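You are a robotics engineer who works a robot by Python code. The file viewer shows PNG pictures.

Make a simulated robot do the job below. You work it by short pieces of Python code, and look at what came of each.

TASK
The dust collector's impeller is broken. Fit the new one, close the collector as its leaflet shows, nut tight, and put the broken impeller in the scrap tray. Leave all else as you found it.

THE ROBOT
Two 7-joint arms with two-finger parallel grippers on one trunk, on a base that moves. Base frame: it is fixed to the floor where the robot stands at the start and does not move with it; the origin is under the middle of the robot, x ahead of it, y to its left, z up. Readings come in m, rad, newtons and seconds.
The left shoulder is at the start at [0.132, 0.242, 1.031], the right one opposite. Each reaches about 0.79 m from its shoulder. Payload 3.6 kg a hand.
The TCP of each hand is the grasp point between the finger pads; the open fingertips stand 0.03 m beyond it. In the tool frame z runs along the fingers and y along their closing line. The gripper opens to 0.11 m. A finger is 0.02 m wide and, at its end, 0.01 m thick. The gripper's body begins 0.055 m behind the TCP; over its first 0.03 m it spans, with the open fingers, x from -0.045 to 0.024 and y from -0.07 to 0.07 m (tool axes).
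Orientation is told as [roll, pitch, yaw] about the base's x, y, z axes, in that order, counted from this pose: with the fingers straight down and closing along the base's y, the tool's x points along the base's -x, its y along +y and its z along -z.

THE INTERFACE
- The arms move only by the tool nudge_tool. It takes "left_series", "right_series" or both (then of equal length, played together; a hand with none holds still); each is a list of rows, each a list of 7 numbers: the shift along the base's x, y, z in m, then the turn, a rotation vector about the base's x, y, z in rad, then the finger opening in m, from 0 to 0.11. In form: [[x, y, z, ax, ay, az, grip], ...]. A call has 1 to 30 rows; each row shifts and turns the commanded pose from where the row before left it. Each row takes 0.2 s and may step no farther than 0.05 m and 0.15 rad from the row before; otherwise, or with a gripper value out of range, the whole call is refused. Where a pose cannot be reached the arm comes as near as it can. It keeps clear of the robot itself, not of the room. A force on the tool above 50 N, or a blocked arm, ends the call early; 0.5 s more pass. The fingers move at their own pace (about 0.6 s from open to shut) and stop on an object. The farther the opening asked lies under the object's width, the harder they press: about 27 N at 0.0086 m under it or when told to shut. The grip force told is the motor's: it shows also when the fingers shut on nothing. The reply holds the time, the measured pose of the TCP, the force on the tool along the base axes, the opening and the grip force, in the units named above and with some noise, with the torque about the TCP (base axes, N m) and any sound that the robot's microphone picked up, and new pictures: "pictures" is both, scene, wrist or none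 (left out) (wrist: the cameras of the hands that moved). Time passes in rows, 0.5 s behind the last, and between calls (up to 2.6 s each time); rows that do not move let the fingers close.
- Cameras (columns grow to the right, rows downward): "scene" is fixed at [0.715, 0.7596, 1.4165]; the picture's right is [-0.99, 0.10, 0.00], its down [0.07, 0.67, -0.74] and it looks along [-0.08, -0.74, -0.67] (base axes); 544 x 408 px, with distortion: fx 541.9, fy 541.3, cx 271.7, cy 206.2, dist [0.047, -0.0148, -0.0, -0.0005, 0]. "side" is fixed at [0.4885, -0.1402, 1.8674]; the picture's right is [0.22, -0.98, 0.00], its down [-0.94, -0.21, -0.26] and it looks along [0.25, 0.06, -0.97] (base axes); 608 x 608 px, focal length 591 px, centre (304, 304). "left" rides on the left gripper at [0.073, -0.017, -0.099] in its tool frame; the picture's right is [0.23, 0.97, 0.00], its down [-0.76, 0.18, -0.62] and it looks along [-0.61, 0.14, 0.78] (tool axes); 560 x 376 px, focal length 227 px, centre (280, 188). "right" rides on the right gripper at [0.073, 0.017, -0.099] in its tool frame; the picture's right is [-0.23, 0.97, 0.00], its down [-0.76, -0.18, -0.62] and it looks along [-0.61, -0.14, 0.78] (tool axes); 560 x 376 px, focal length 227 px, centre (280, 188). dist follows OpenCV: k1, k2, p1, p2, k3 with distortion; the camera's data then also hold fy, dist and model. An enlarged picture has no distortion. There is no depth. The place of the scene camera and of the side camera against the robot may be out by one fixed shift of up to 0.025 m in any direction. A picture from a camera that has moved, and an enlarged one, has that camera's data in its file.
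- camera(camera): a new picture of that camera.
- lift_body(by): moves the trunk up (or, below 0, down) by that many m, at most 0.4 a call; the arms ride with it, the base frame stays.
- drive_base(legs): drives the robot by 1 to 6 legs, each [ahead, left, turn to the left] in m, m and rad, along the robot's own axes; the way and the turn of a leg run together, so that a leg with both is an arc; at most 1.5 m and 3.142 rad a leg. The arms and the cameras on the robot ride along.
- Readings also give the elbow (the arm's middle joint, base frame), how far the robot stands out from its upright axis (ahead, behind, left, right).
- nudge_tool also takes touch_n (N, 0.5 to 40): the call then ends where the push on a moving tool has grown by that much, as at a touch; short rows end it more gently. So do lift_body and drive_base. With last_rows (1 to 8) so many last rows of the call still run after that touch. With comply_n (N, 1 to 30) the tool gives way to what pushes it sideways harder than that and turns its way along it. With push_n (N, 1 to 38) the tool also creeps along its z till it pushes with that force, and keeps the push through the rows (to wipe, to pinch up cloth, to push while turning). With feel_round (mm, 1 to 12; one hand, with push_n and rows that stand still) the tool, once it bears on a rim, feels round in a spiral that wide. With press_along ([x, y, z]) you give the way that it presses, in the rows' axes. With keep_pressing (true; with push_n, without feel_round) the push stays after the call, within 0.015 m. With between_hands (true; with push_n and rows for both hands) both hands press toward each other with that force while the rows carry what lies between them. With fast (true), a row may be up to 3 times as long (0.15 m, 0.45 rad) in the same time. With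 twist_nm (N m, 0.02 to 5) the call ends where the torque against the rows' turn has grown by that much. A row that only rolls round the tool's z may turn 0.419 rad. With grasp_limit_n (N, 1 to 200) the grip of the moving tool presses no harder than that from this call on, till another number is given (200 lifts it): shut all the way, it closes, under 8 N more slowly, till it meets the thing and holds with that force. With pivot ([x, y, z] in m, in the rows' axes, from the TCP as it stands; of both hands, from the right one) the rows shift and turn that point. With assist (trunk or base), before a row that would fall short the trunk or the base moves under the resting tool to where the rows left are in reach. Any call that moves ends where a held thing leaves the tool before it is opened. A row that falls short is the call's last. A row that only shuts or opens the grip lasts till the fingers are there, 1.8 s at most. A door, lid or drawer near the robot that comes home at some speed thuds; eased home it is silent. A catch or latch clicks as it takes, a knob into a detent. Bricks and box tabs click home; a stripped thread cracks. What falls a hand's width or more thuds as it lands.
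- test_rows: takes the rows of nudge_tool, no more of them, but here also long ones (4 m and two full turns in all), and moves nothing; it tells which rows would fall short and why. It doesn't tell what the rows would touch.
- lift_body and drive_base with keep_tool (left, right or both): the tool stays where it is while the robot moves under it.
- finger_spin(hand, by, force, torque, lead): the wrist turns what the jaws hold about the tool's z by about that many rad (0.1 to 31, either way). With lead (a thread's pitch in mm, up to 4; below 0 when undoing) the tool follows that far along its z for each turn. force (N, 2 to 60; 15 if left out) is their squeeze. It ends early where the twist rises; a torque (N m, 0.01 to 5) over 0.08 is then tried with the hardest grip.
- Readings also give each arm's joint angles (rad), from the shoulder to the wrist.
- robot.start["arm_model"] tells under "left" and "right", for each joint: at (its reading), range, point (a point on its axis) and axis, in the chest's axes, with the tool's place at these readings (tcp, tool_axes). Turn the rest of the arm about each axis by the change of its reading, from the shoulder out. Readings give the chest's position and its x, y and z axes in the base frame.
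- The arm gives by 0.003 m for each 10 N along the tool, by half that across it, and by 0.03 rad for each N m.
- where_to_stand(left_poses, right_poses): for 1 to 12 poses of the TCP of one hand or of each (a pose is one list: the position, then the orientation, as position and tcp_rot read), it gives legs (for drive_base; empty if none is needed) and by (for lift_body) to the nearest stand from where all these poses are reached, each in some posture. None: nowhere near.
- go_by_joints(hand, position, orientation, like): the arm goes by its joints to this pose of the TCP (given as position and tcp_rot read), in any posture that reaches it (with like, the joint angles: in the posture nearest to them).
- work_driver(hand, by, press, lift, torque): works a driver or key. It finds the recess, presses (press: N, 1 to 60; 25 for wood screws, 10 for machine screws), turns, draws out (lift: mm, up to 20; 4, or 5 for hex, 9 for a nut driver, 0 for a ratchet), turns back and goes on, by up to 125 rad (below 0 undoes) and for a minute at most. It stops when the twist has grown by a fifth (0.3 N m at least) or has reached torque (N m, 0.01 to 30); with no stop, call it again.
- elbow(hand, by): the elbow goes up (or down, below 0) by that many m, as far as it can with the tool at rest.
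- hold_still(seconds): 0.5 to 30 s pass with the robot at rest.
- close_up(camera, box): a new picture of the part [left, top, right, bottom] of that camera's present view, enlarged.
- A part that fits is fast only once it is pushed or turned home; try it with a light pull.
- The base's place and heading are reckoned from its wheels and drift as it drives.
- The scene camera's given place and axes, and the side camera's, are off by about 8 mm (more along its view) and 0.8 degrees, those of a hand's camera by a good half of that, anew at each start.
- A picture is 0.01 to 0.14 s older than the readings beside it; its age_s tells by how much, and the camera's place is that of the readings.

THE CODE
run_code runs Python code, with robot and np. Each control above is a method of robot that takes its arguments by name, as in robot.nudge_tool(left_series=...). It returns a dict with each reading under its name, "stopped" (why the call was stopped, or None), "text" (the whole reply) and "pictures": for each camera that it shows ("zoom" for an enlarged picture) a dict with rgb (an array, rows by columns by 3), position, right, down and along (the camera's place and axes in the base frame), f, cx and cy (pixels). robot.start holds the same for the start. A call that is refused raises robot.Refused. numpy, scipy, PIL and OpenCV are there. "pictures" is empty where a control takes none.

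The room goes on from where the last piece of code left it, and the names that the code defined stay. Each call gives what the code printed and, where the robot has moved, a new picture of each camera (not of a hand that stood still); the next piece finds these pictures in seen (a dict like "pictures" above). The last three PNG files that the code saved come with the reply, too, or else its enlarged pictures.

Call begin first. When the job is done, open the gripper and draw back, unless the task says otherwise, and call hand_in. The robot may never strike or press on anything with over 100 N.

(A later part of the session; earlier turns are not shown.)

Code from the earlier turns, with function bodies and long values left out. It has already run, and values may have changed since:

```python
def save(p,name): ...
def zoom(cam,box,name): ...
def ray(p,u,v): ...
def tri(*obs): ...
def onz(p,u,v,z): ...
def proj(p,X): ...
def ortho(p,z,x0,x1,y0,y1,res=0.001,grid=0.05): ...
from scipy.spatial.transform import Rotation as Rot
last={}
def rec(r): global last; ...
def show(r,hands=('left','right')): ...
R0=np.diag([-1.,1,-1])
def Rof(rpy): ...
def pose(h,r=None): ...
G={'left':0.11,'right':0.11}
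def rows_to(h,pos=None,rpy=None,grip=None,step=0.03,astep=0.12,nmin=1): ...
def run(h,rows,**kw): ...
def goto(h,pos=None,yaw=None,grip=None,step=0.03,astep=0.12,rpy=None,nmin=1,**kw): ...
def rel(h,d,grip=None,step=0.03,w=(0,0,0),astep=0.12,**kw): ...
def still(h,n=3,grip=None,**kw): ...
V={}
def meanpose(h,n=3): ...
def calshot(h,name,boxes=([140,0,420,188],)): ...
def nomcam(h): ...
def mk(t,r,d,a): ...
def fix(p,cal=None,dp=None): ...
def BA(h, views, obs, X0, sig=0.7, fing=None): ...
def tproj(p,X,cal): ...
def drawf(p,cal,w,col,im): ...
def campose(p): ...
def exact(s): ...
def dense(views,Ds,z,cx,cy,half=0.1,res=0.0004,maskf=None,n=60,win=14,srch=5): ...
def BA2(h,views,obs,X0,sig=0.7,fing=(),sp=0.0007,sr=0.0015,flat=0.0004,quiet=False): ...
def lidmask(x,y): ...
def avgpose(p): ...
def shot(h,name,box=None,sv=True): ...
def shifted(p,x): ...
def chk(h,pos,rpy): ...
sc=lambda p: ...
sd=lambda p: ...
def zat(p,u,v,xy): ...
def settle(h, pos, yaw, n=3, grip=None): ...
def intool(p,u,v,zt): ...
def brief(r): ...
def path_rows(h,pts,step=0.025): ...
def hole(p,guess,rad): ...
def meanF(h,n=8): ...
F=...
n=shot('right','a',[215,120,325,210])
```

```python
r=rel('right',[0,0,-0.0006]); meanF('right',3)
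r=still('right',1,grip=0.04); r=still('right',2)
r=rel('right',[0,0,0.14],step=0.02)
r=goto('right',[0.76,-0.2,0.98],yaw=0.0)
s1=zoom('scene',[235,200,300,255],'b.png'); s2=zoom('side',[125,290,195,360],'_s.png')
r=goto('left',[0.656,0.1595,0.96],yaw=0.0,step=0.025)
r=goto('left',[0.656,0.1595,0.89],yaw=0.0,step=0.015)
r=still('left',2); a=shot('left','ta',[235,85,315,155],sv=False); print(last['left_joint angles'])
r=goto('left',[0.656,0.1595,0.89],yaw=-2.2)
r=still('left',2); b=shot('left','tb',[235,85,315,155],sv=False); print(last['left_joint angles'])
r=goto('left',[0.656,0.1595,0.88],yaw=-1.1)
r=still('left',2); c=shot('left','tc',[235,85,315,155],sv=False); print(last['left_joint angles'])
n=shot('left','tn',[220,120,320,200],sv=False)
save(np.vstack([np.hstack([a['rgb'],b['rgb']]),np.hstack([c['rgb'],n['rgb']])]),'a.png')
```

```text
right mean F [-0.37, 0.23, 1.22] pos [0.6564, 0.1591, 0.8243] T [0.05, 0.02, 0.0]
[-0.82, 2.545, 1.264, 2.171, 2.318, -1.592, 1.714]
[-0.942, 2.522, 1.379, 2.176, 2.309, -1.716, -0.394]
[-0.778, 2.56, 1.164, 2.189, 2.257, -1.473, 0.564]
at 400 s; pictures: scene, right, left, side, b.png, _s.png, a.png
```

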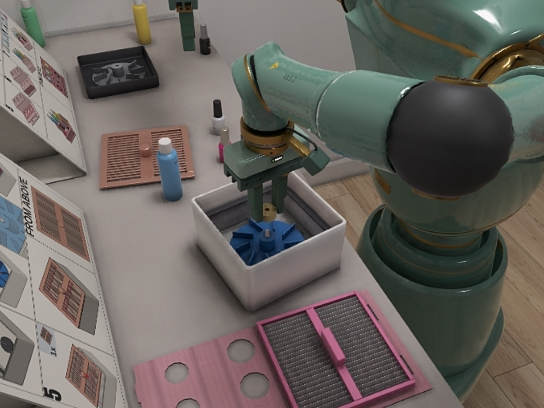

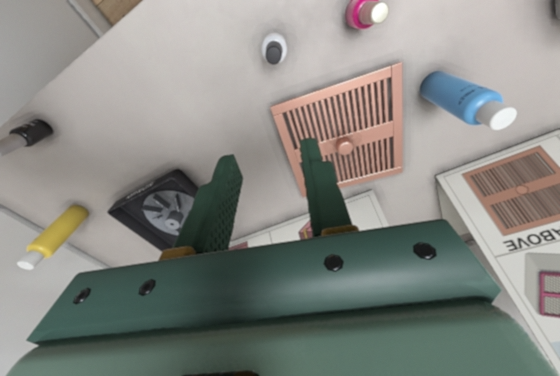

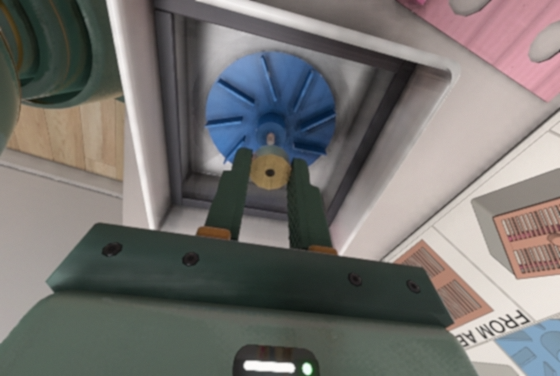

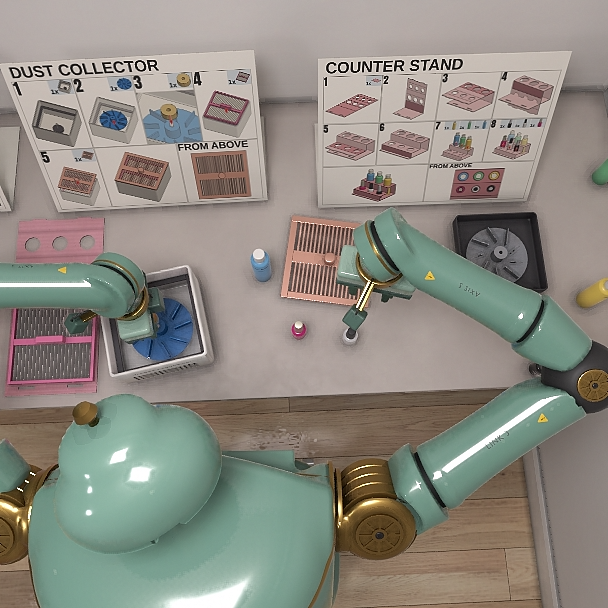

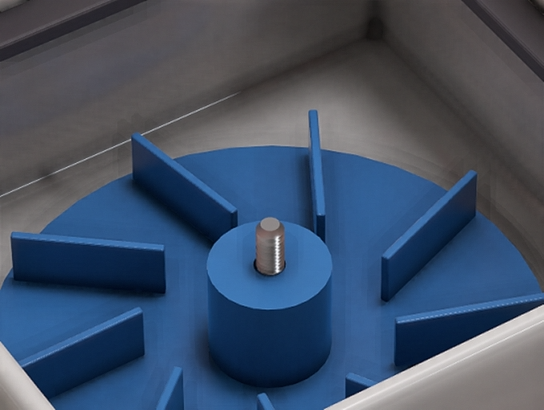

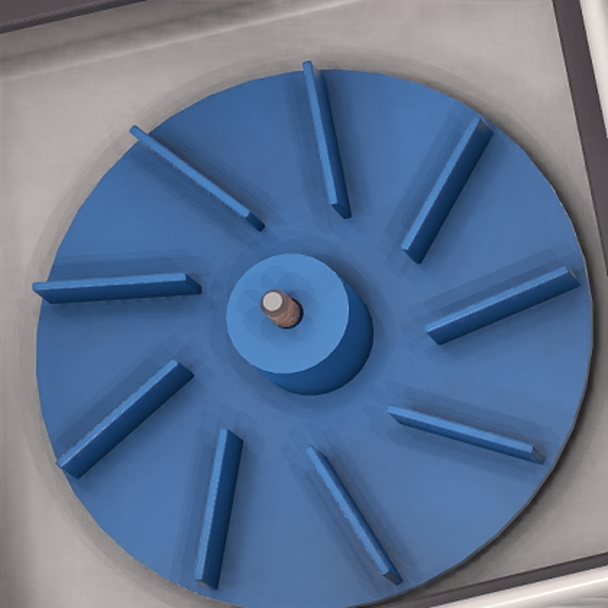

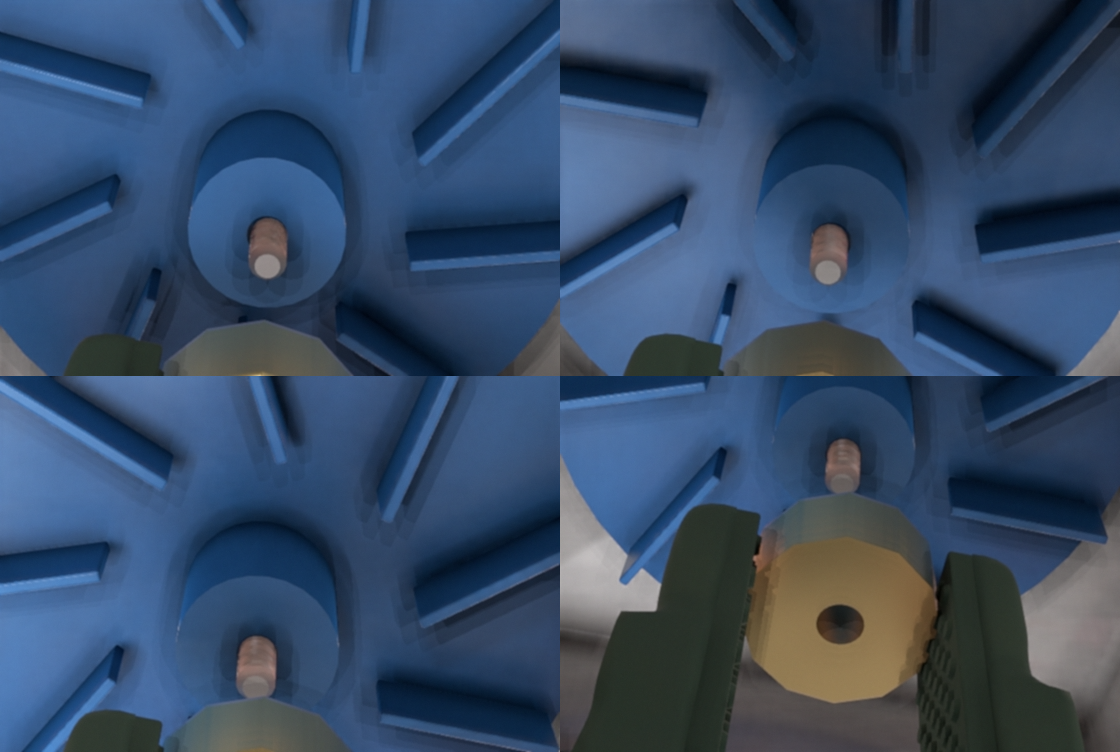

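```python
a,b,c,n=V['ta'],V['tb'],V['tc'],V['tn']
TIP,e=tri((a,266.5,266),(b,267.5,272),(c,256,311)); print(TIP,e)
for p,uv in((a,(266.5,266)),(b,(267.5,272)),(c,(256,311))): print(onz(p,*uv,0.8155))
print('nut in tool',intool(n,280.5,248.5,0.0205))
r=rec(robot.elbow(hand='left',by=-0.04)); print(r['left_joint angles'],r['left_elbow'],r['stopped']); show(r,['left'])
r=goto('left',[TIP[0],TIP[1],0.858],yaw=0.0,step=0.008)
settle('left',[TIP[0],TIP[1],0.856],0.0); print(last['left_joint angles'],last['left_elbow'])
s1=zoom('scene',[235,195,300,250],'b.png')
n=shot('left','a',[220,110,320,200])
```

```text
[0.6564 0.1597 0.814 ] [0.0003, 0.0003, 0.0005]
[0.6559 0.1593 0.8155]
[0.6565 0.1602 0.8155]
[0.656  0.1609 0.8155]
nut in tool [ 0.0003 -0.0001  0.0205]
[-0.967, 2.513, 1.36, 2.189, 2.253, -1.681, 0.688] [0.5453, 0.4241, 1.1121] None
t 400.6 stopped None
left pos [0.6551 0.1598 0.8784] rot [0.004, -0.006, -1.106] F [0.1, -0.4, -1.3] T [0.0, -0.04, -0.02] w 0.0255 gf 15.4
settled [0.6556 0.1593 0.8565] [ 0.0013 -0.0047 -0.0044]
[-0.859, 2.567, 1.168, 2.189, 2.175, -1.471, 1.7] [0.5466, 0.4121, 1.1358]
at 407 s; pictures: scene, left, side, b.png, a.png
```

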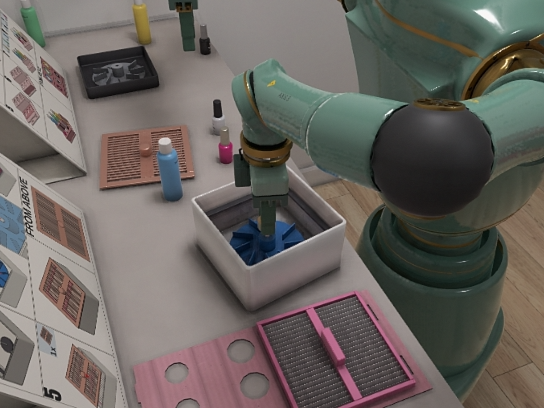

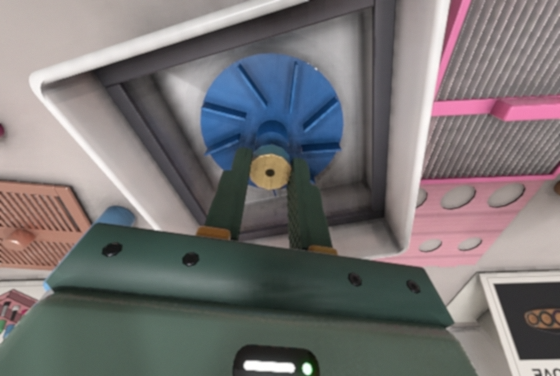

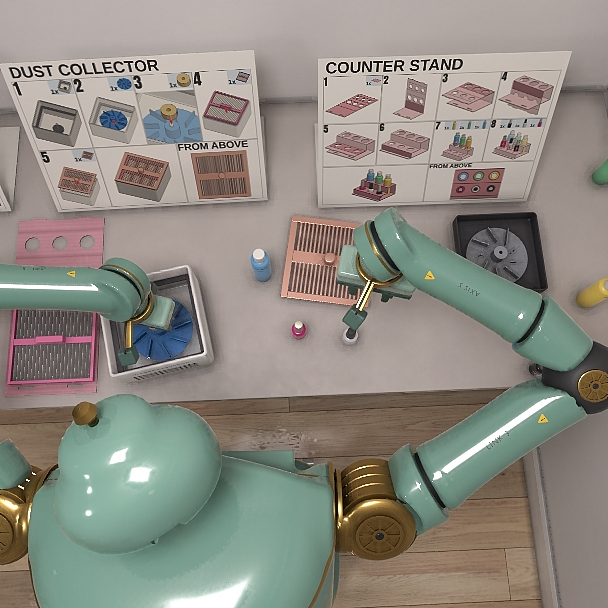

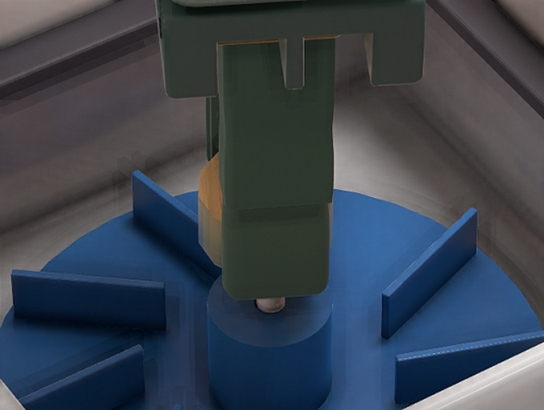

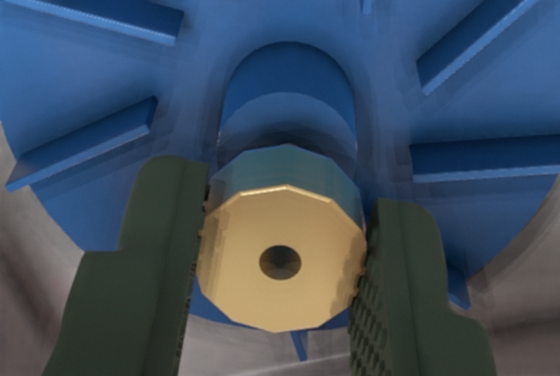

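```python
r=rel('left',[0.0004,0.0003,0],w=[0,0.002,0])
for i in range(4):
    r=rel('left',[0,0,-0.005],step=0.0008,touch_n=3); F=meanF('left',5)
    if r['stopped']: break
    r=rel('left',[F[0]*0.00015,F[1]*0.00015,0])
show(last,['left'])
s1=zoom('scene',[245,210,290,250],'b.png')
n=shot('left','a',[220,120,320,187]); print(n['tp'])
```

```text
left mean F [-0.1, -0.14, -0.71] pos [0.6581, 0.1604, 0.8505] T [0.0, 0.01, -0.01]
STOPPED: stopped in row 7 (left hand): the force on the tool changed by as much as was asked; the commanded pose now lies on the row's line, as far along as the tool got
left mean F [-0.1, 0.07, -0.59] pos [0.6578, 0.1596, 0.8487] T [0.01, -0.01, 0.04]
t 413.4 stopped None
left pos [0.6578 0.1596 0.8487] rot [-0.006, 0.005, -0.005] F [0.3, -0.9, -0.7] T [0.01, -0.01, 0.04] w 0.0255 gf 15.8
[0.6584 0.1598 0.8486]
at 413 s; pictures: scene, left, side, b.png, a.png
```

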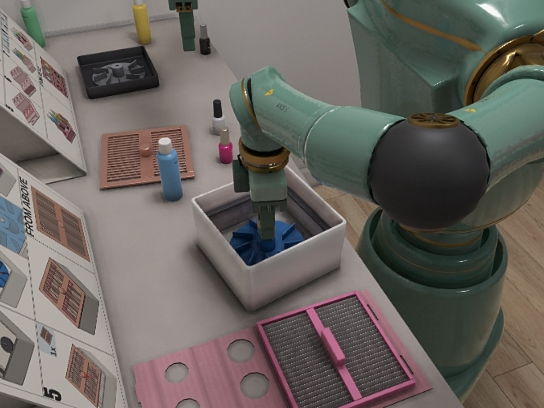

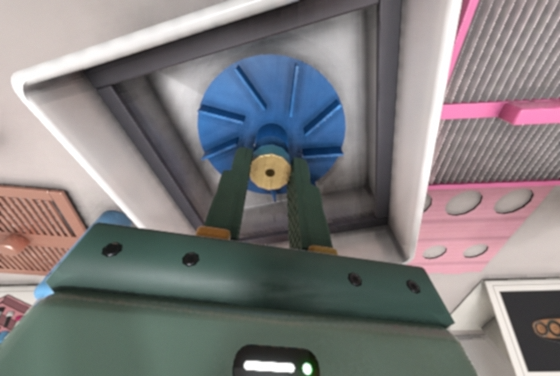

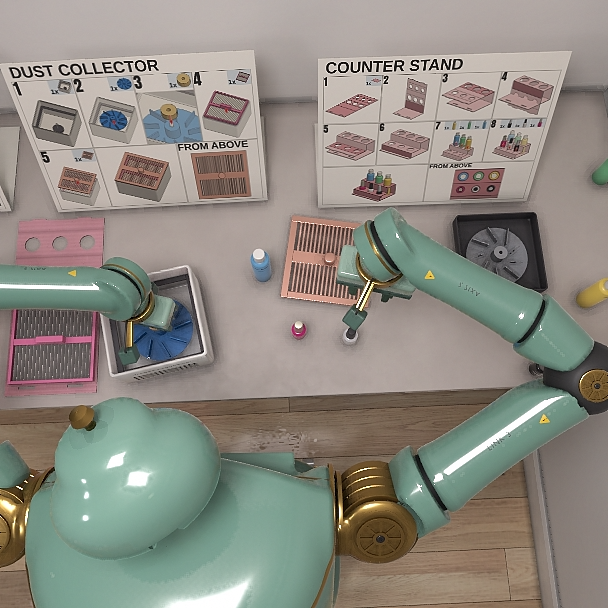

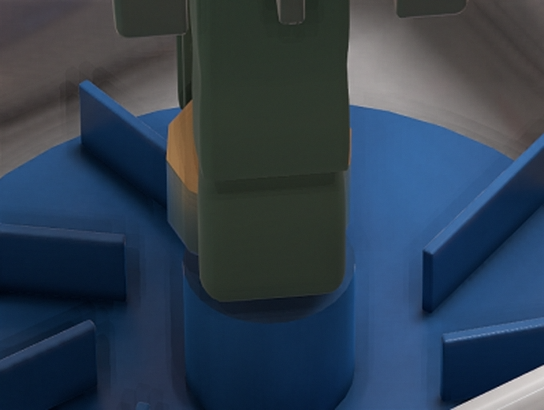

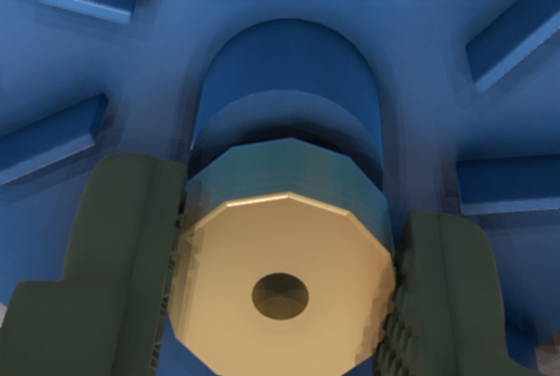

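```python
r=rel('left',[0,0,0.0012]); 
r=rel('left',[-0.0017,0,0],w=[0.004,-0.004,0]); meanF('left',6)
s0=zoom('scene',[245,210,290,250],'_s.png')
for i in range(3):
    r=rel('left',[0,0,-0.004],step=0.0007,touch_n=3); F=meanF('left',5)
    if r['stopped']: break
    r=rel('left',[F[0]*0.00015,F[1]*0.00015,0])
show(last,['left']); print(last['left_joint angles'],last['chest position'])
s1=zoom('scene',[245,210,290,250],'_s.png'); save(np.hstack([s0['rgb'],s1['rgb']]),'b.png')
n=shot('left','a',[220,120,320,187]); print(n['tp'])
```

```text
left mean F [0.03, -0.12, -0.86] pos [0.6551, 0.1597, 0.8493] T [-0.03, 0.04, 0.0]
left mean F [0.3, -0.73, -0.62] pos [0.654, 0.1609, 0.8456] T [-0.02, 0.0, 0.01]
STOPPED: stopped in row 6 (left hand): the force on the tool changed by as much as was asked; the commanded pose now lies on the row's line, as far along as the tool got
left mean F [-2.31, -0.81, -2.19] pos [0.6559, 0.1605, 0.8415] T [-0.01, 0.06, 0.02]
t 421.9 stopped None
left pos [0.6559 0.1605 0.8415] rot [0.001, -0.002, -0.003] F [-3.2, -0.7, -1.7] T [-0.01, 0.06, 0.02] w 0.0255 gf 16.0
[-0.949, 2.564, 1.173, 2.178, 2.1, -1.475, 1.714] [0.3676, -0.0305, 1.05]
[0.6556 0.1606 0.8409]
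at 422 s; pictures: scene, left, side, _s.png, b.png, a.png
```

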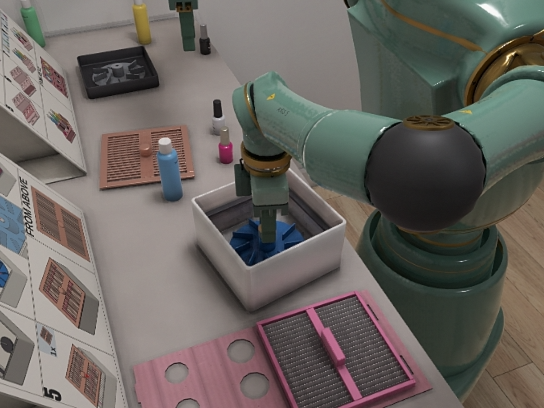

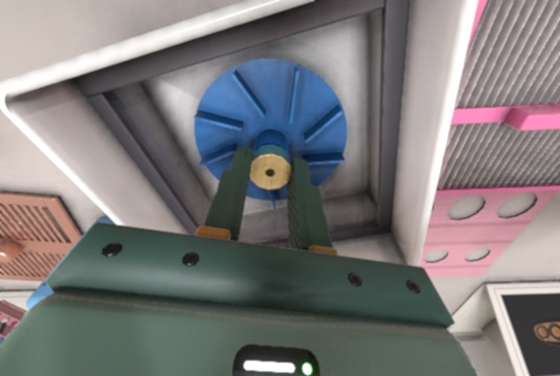

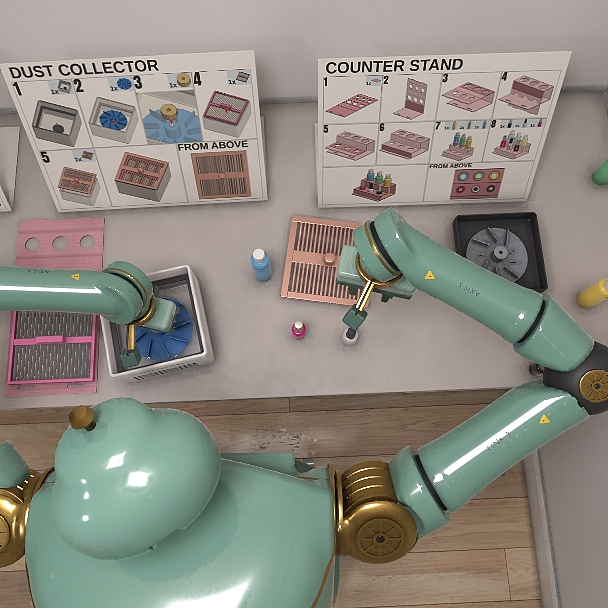

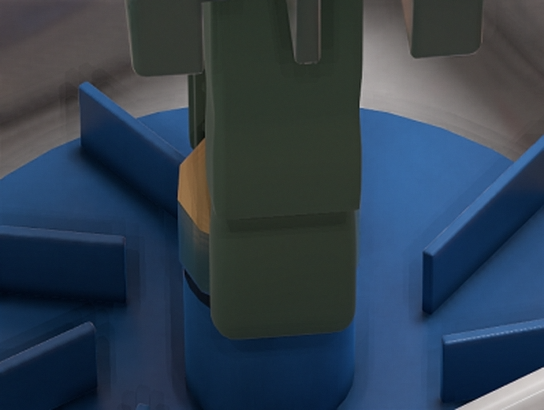

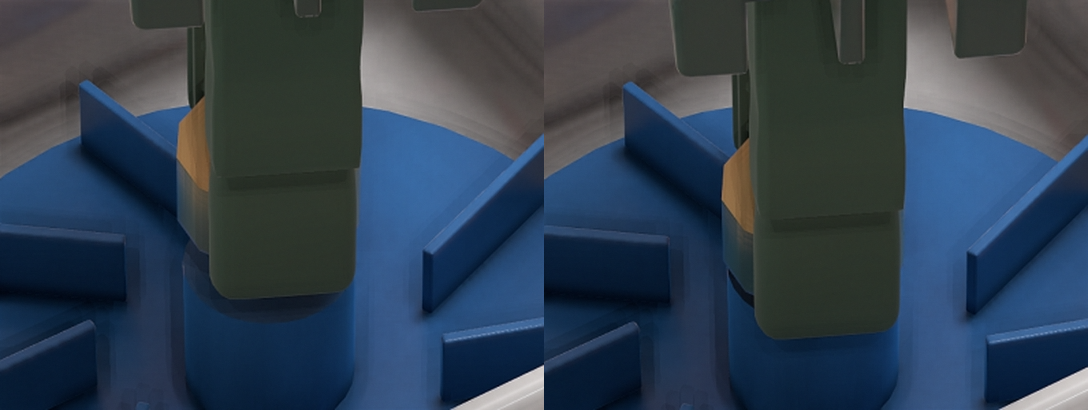

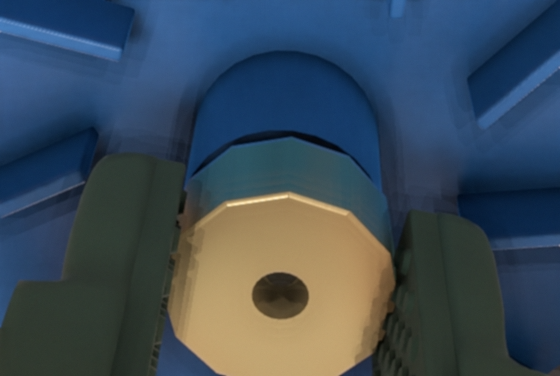

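```python
r=rel('left',[-0.0004,-0.0001,-0.0005]); F=meanF('left',5)
for i in range(4):
    r=rel('left',[0,0,-0.00015],w=[0,0,-0.7],astep=0.1,twist_nm=0.2); F=meanF('left',4); print(last['left_tcp_rot'])
    if r['stopped']: break
    r=rel('left',[F[0]*0.00012,F[1]*0.00012,0])
s1=zoom('scene',[245,210,290,250],'b.png')
n=shot('left','a',[220,120,320,187]); print(n['tp'])
```

```text
left mean F [-2.16, -0.19, 1.63] pos [0.6559, 0.1605, 0.8415] T [-0.04, 0.08, 0.0]
left mean F [-0.93, 2.81, 2.49] pos [0.6559, 0.1606, 0.8413] T [0.0, 0.01, 0.01]
[0.002, 0.0, -0.7]
left mean F [1.77, -0.93, -1.65] pos [0.656, 0.1607, 0.8412] T [-0.04, -0.05, -0.02]
[0.0, 0.001, -1.404]
left mean F [2.0, 2.39, -1.26] pos [0.6561, 0.1606, 0.8411] T [-0.01, -0.05, 0.03]
[0.001, 0.002, -2.104]
left mean F [1.81, -0.82, 1.73] pos [0.6561, 0.1606, 0.841] T [-0.01, 0.0, -0.03]
[0.001, 0.002, -2.798]
[0.6563 0.1606 0.8405]
at 435 s; pictures: scene, left, side, b.png, a.png
```

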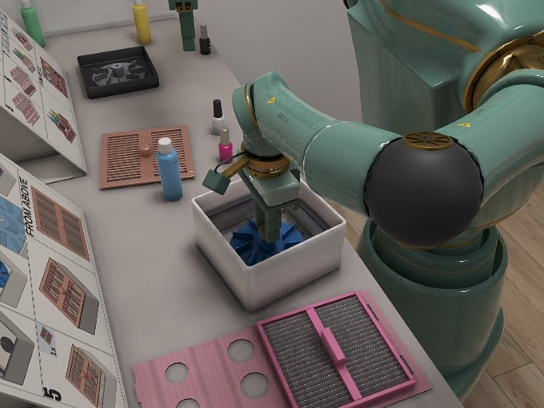

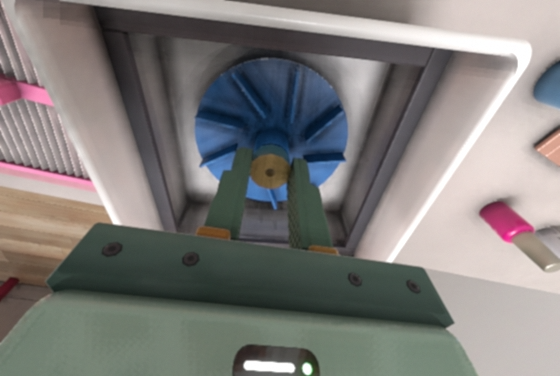

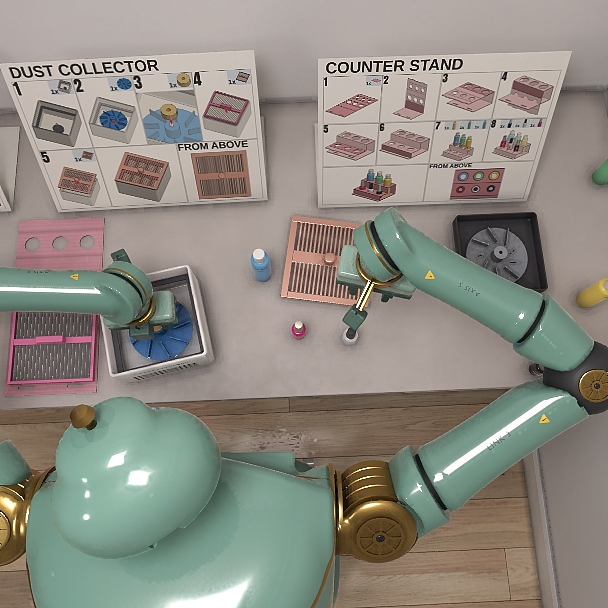

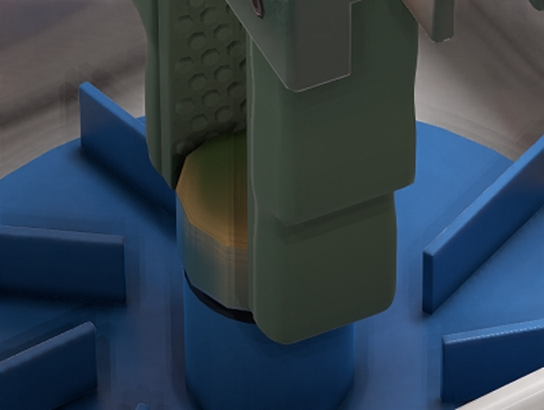

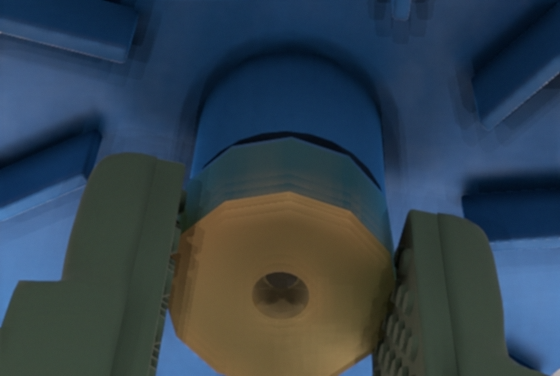

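```python
r=rec(robot.finger_spin(hand='left',by=12.57,force=15,lead=1.0)); brief(r)
G['left']=r['left_grip_width'] if r['left_finger_force']<3 else 0.0
s1=zoom('scene',[245,210,290,250],'b.png')
n=shot('left','a',[220,120,320,187]); print(n['tp'])
```

```text
fingers rolled: 12.566
strokes: 6
t 479.4 stopped None
left pos [0.6554 0.1595 0.8382] rot [-0.009, -0.008, -2.813] F [-0.3, 0.5, -0.1] T [-0.03, -0.04, 0.01] w 0.0395 gf 0.1
[-0.981, 2.562, 1.206, 2.171, 2.112, -1.518, -1.079] [0.3683, -0.0302, 1.0496]
[0.656  0.1593 0.8382]
at 479 s; pictures: scene, left, side, b.png, a.png
```

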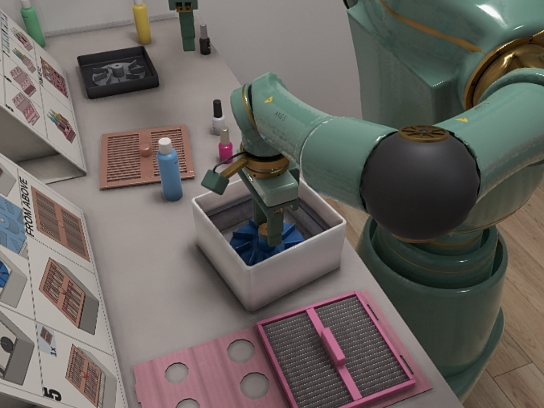

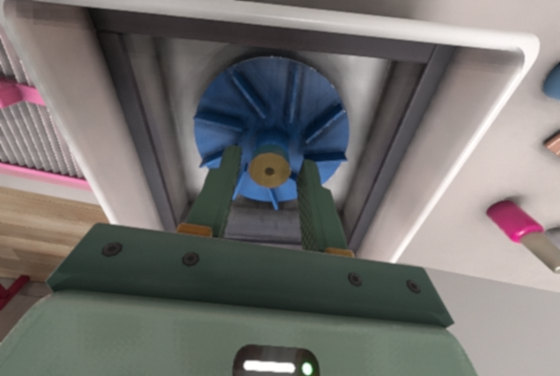

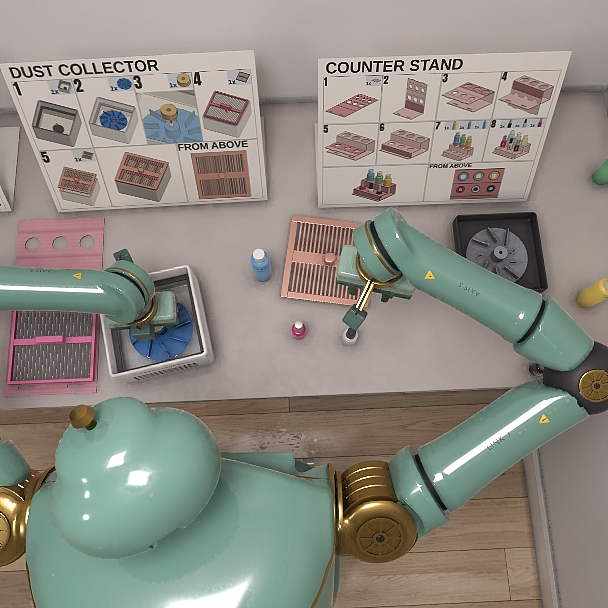

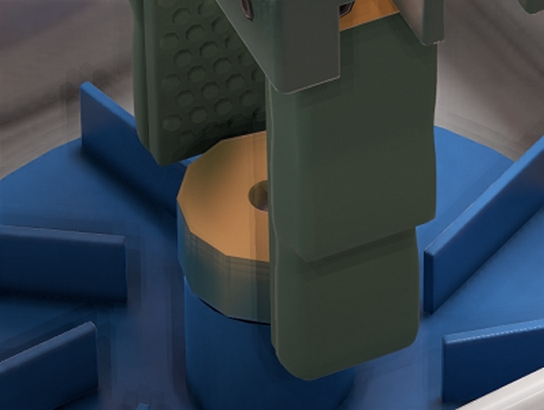

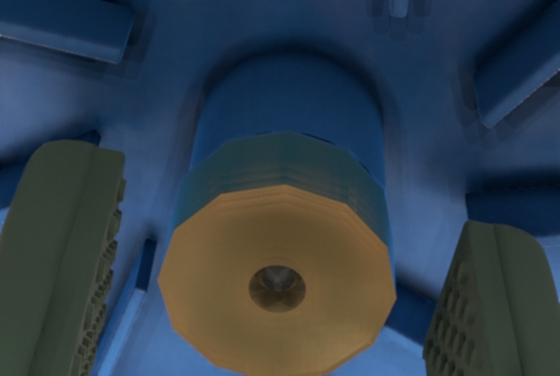

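```python
r=rel('left',[0.0004,0.0005,0.0],w=[0.007,0.006,0]); r=still('left',2); show(r,['left'])
r=rec(robot.finger_spin(hand='left',by=15,force=15,lead=1.0)); brief(r)
G['left']=r['left_grip_width'] if r['left_finger_force']<3 else 0.0
s1=zoom('scene',[245,210,290,250],'b.png')
n=shot('left','a',[220,120,320,187]); print(n['tp'])
```

```text
t 481.9 stopped None
left pos [0.6562 0.1593 0.8381] rot [-0.009, -0.008, -2.813] F [-0.1, -0.7, 0.0] T [0.0, 0.01, -0.01] w 0.0395 gf 0.0
fingers rolled: 12.165
strokes: 8
stopped: it turns too hard, or the strokes slip, at about 0.39 N m
t 541.3 stopped it turns too hard, or the strokes slip, at about 0.39 N m
left pos [0.6557 0.1587 0.8369] rot [-0.012, 0.015, -1.819] F [0.1, 0.0, -0.4] T [0.0, 0.0, -0.04] w 0.0403 gf 0.0
[-0.997, 2.56, 1.239, 2.176, 2.122, -1.567, -0.051] [0.3698, -0.0312, 1.0459]
[0.6557 0.1595 0.8368]
at 541 s; pictures: scene, left, side, b.png, a.png
```

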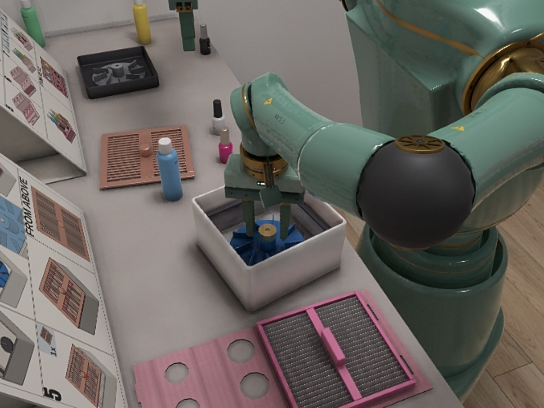

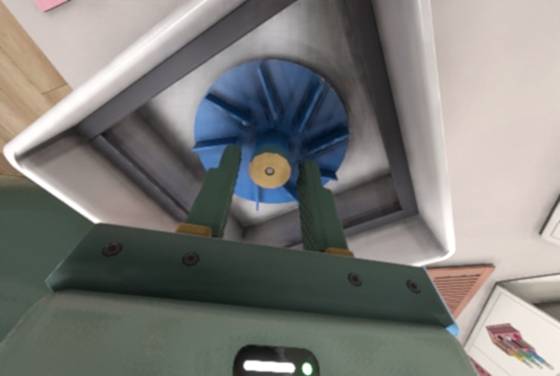

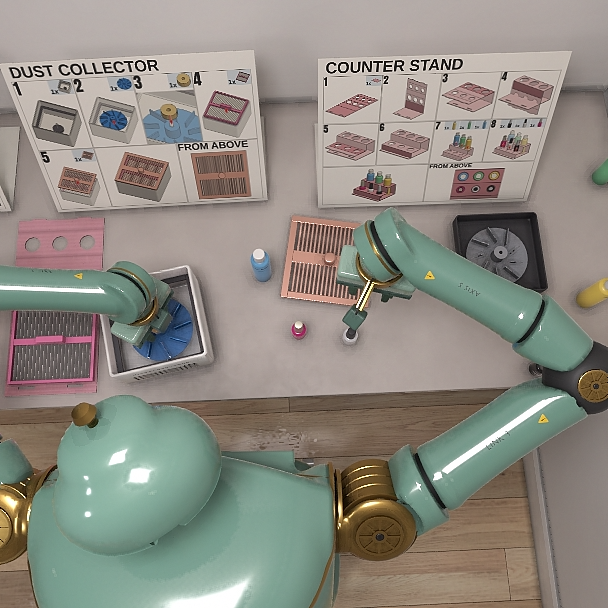

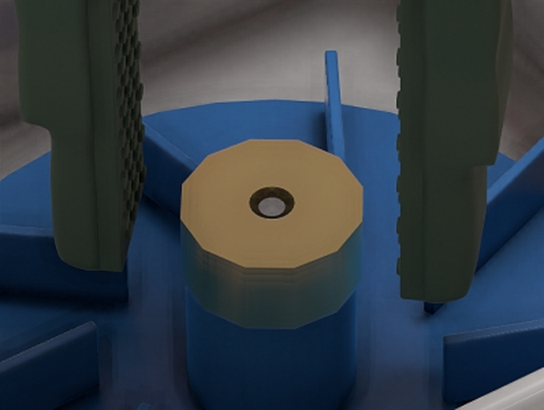

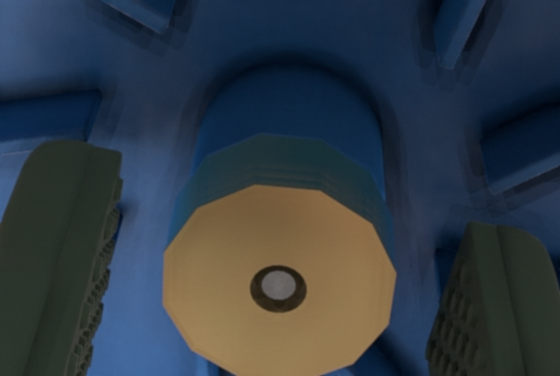

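```python
n=V['a']; zt=0.0205
c=intool(n,278.5,289,zt); print('centre',c)
angs=[]
for uv in [(263,185),(321,190),(368,217),(397,273),(204,203),(165,248),(163,302)]:
    X=intool(n,*uv,zt)-c; angs.append(np.degrees(np.arctan2(X[1],X[0]))%30)
print(angs)
ang=np.mean(angs)
# flats face the jaws when the corners lie at 15 deg (mod 30) in the tool frame
dyaw=-np.radians(ang-15)
yaw_now=Rot.from_matrix(n['tR']@R0).as_euler('xyz')[2]
c3=n['tp']+n['tR']@c; print(c3,yaw_now,dyaw)
r=rel('left',[0,0,0.02],step=0.005)
settle('left',[c3[0],c3[1],0.856],yaw_now+dyaw)
r=rel('left',[0,0,-0.0195],step=0.003,touch_n=3); r=still('left',2); show(r,['left'])
n=shot('left','a',[220,120,320,187]); print(n['tp'])
q=zoom('side',[85,250,230,395],'b.png')
```

```text
centre [ 0.0013 -0.0005  0.0205]
[np.float64(11.359025211645285), np.float64(7.836130040769864), np.float64(3.5297034367159057), np.float64(7.769945651608623), np.float64(12.26092070050585), np.float64(10.762339387073794), np.float64(9.277860013615964)]
[0.6554 0.1612 0.8163] -1.8192508220179562 0.10522858232124178
settled [0.6541 0.1612 0.8565] [ 0.004  -0.0001 -1.7186]
t 548.2 stopped None
left pos [0.6549 0.1592 0.837 ] rot [0.004, 0.0, -1.718] F [-1.1, 1.3, -0.9] T [-0.03, 0.01, 0.0] w 0.0403 gf 0.0
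[0.6553 0.1602 0.8367]
at 548 s; pictures: scene, left, side, a.png, b.png
```

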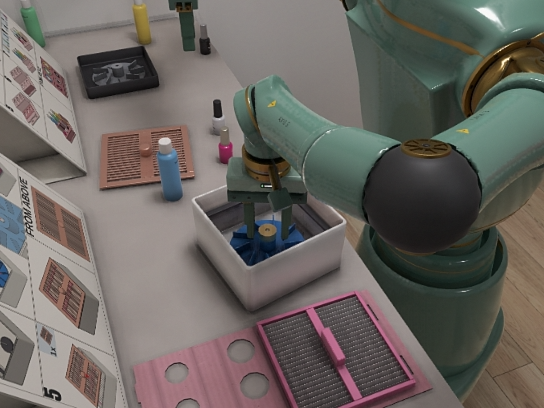

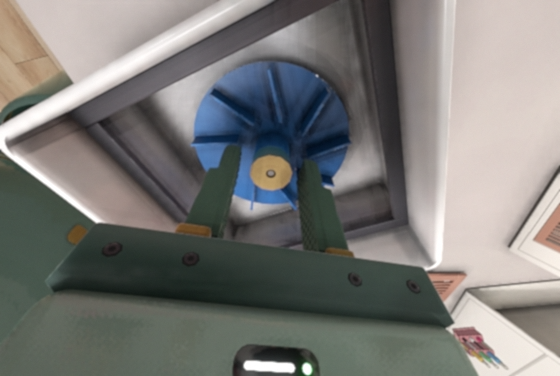

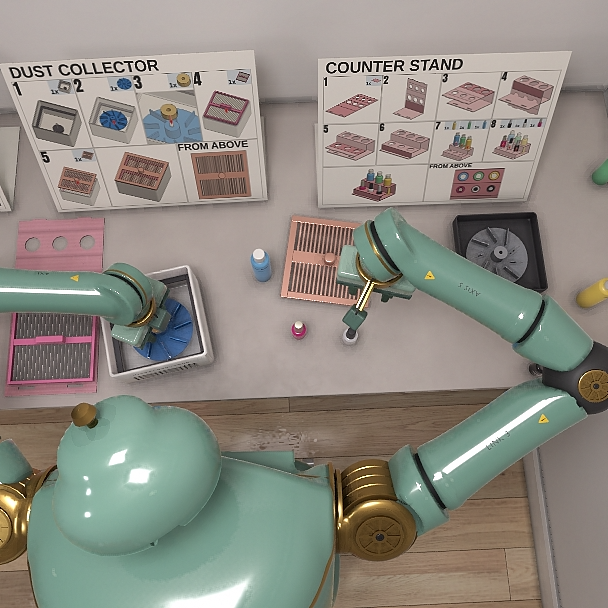

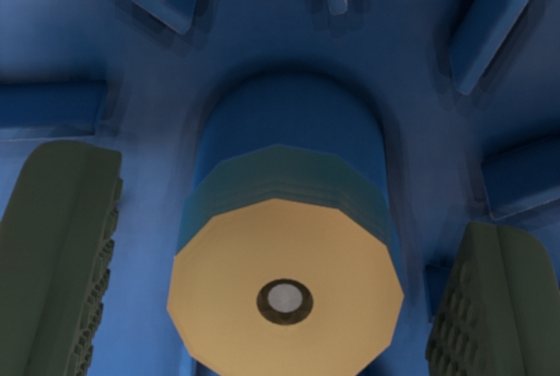

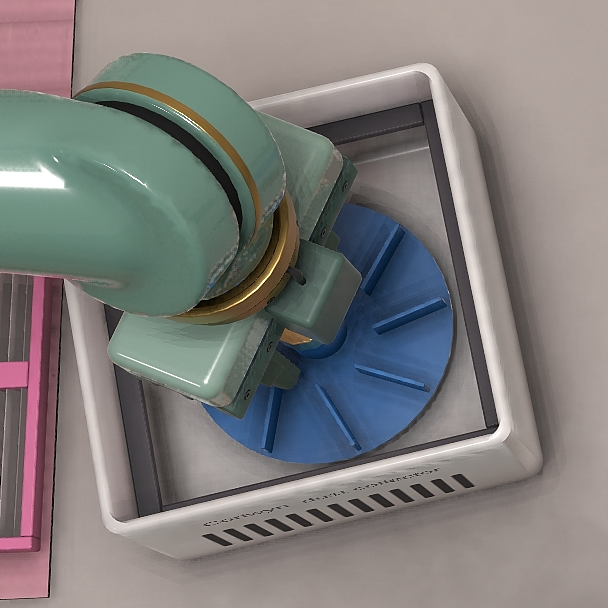

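```python
n=V['a']; c=intool(n,285,301.5,0.0203); c[2]=0; print(c)
r=rel('left',n['tR']@c); r=still('left',2)
r=still('left',1,grip=0.0,grasp_limit_n=200); r=still('left',4); show(r,['left'])
n0=shot('left','_n0',[150,40,400,208],sv=False)
for i in range(6):
    r=rel('left',[0,0,0],w=[0,0,-0.02],astep=0.01,twist_nm=0.5); st=r['stopped']; r=still('left',3); show(r,['left'])
    if st or abs(r['left_ft_torque'][2])>0.4: break
n1=shot('left','_n1',[150,40,400,208],sv=False)
save(np.hstack([n0['rgb'],n1['rgb']]),'a.png')
q2=zoom('side',[85,250,230,395],'_s.png'); save(np.hstack([q['rgb'],q2['rgb']]),'b.png')
```

```text
[-0.0001  0.0005  0.    ]
t 550.8 stopped None
left pos [0.6556 0.1597 0.8374] rot [0.005, 0.001, -1.719] F [1.7, -0.1, 1.6] T [0.02, -0.08, 0.0] w 0.0257 gf 27.0
t 552.2 stopped None
left pos [0.6557 0.16   0.8374] rot [0.002, 0.001, -1.738] F [-2.0, 0.8, -0.3] T [0.03, 0.02, -0.07] w 0.0256 gf 26.6
t 553.5 stopped None
left pos [0.6559 0.1601 0.8375] rot [0.0, -0.001, -1.757] F [-2.0, -0.5, 0.1] T [-0.03, 0.04, -0.06] w 0.0256 gf 26.7
t 554.8 stopped None
left pos [0.6555 0.1598 0.8372] rot [0.0, 0.003, -1.775] F [1.0, 1.9, 0.7] T [0.01, -0.04, -0.08] w 0.0257 gf 27.1
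t 556.1 stopped None
left pos [0.6554 0.1595 0.8372] rot [0.0, 0.005, -1.798] F [1.3, 3.4, 0.1] T [0.03, -0.03, 0.1] w 0.0256 gf 26.7
t 557.5 stopped None
left pos [0.6554 0.1593 0.8372] rot [-0.001, 0.003, -1.813] F [0.2, 2.1, -0.2] T [0.02, -0.01, 0.09] w 0.0256 gf 27.0
t 558.7 stopped None
left pos [0.6554 0.1594 0.8372] rot [-0.002, 0.003, -1.829] F [-0.2, 0.0, 0.5] T [-0.01, -0.05, 0.22] w 0.0256 gf 26.6
at 559 s; pictures: scene, left, side, a.png, _s.png, b.png
```

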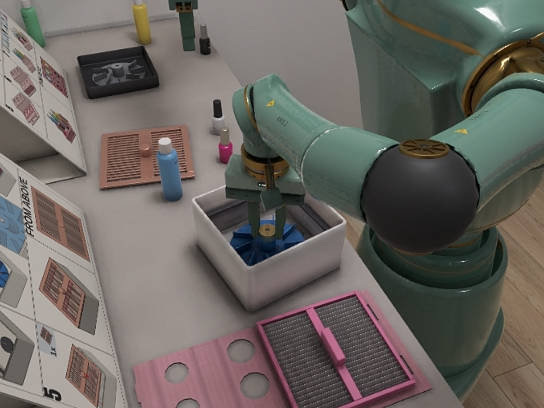

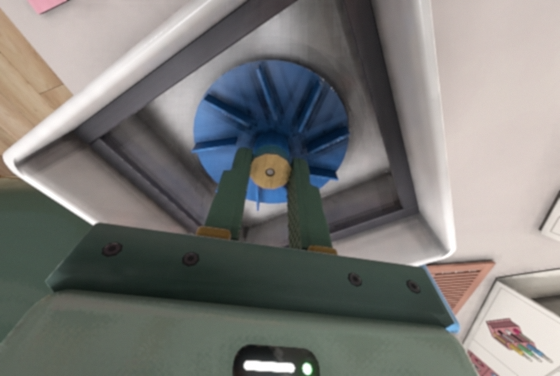

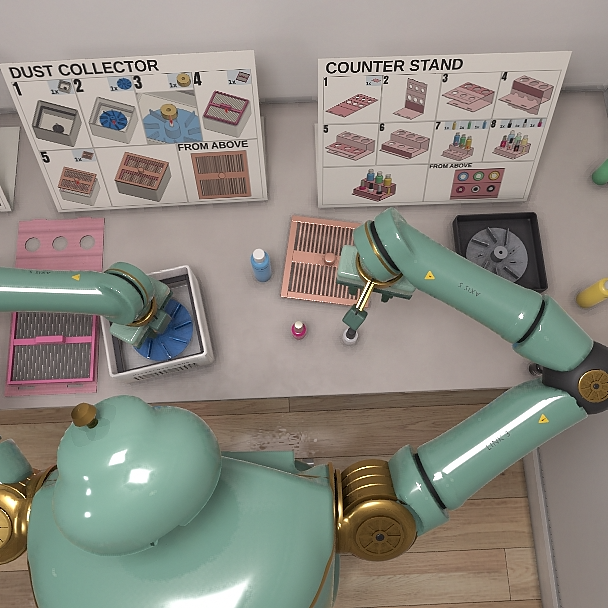

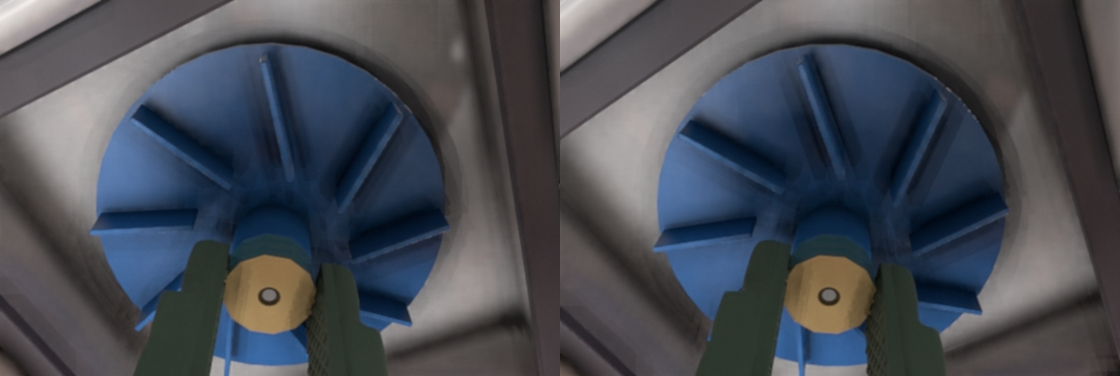

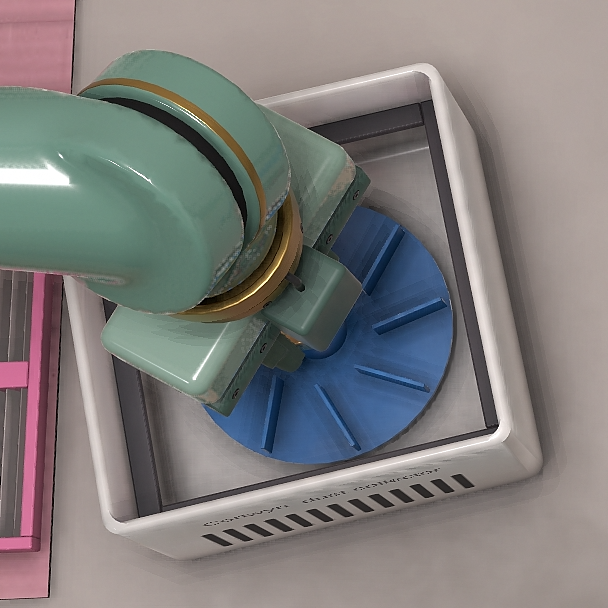

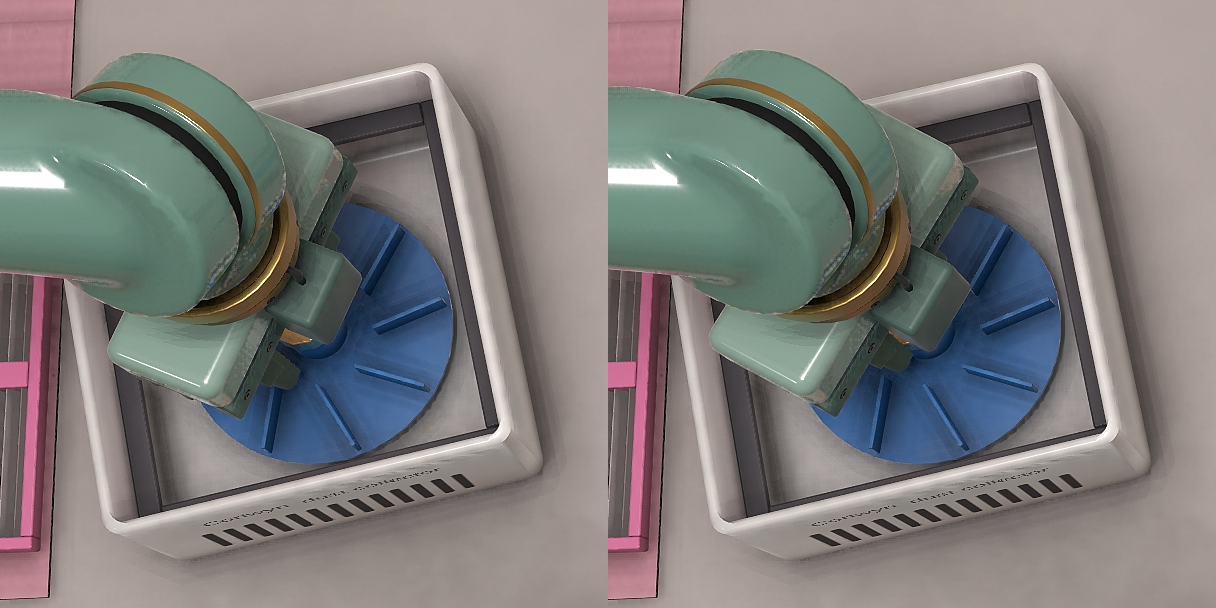

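```python
for i in range(10):
    r=rel('left',[0,0,0],w=[0,0,-0.015],astep=0.008,twist_nm=0.5); st=r['stopped']; r=still('left',3); show(r,['left'])
    if 'sound' in r['text']: print(r['text'])
    if st or abs(r['left_ft_torque'][2])>0.42: break
n2=shot('left','_n2',[150,40,400,208],sv=False)
save(np.hstack([n1['rgb'],n2['rgb']]),'a.png')
q3=zoom('side',[85,250,230,395],'_s.png'); save(np.hstack([q2['rgb'],q3['rgb']]),'b.png')
```

```text
t 560.7 stopped None
left pos [0.6554 0.1595 0.8372] rot [-0.002, 0.004, -1.847] F [1.9, -4.3, -0.1] T [-0.04, 0.0, 0.09] w 0.0256 gf 26.6
t 562.0 stopped None
left pos [0.6554 0.1595 0.8372] rot [-0.002, 0.002, -1.862] F [2.1, -2.0, 0.6] T [-0.03, 0.02, 0.18] w 0.0256 gf 27.5
t 563.3 stopped None
left pos [0.6554 0.1595 0.8372] rot [-0.002, 0.0, -1.877] F [1.2, -1.7, -0.6] T [-0.01, -0.04, 0.14] w 0.0256 gf 27.0
t 564.5 stopped None
left pos [0.6554 0.1596 0.8372] rot [0.0, 0.001, -1.892] F [3.7, -2.3, 0.3] T [0.02, 0.0, 0.14] w 0.0256 gf 27.1
t 565.7 stopped None
left pos [0.6554 0.1596 0.8372] rot [-0.002, 0.001, -1.903] F [4.4, -2.8, 0.1] T [0.03, 0.0, 0.17] w 0.0256 gf 26.9
t 567.1 stopped None
left pos [0.6554 0.1596 0.8372] rot [0.004, 0.002, -1.921] F [4.2, -1.0, 0.6] T [0.0, -0.07, 0.16] w 0.0256 gf 26.8
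t 568.4 stopped None
left pos [0.6554 0.1596 0.8372] rot [0.001, 0.002, -1.937] F [1.5, -0.7, -0.3] T [0.01, -0.03, 0.16] w 0.0256 gf 27.0
t 569.6 stopped None
left pos [0.6554 0.1596 0.8372] rot [0.0, 0.001, -1.95] F [0.9, -0.9, 0.2] T [0.0, -0.02, 0.14] w 0.0256 gf 27.3
t 570.8 stopped None
left pos [0.6554 0.1596 0.8372] rot [0.002, 0.003, -1.962] F [5.1, -0.2, 0.3] T [0.02, 0.0, 0.13] w 0.0256 gf 26.6
t 572.1 stopped None
left pos [0.6554 0.1597 0.8372] rot [0.001, 0.0, -1.978] F [3.8, -4.1, 1.5] T [-0.04, -0.02, 0.13] w 0.0256 gf 26.7
at 572 s; pictures: scene, left, side, a.png, _s.png, b.png
```

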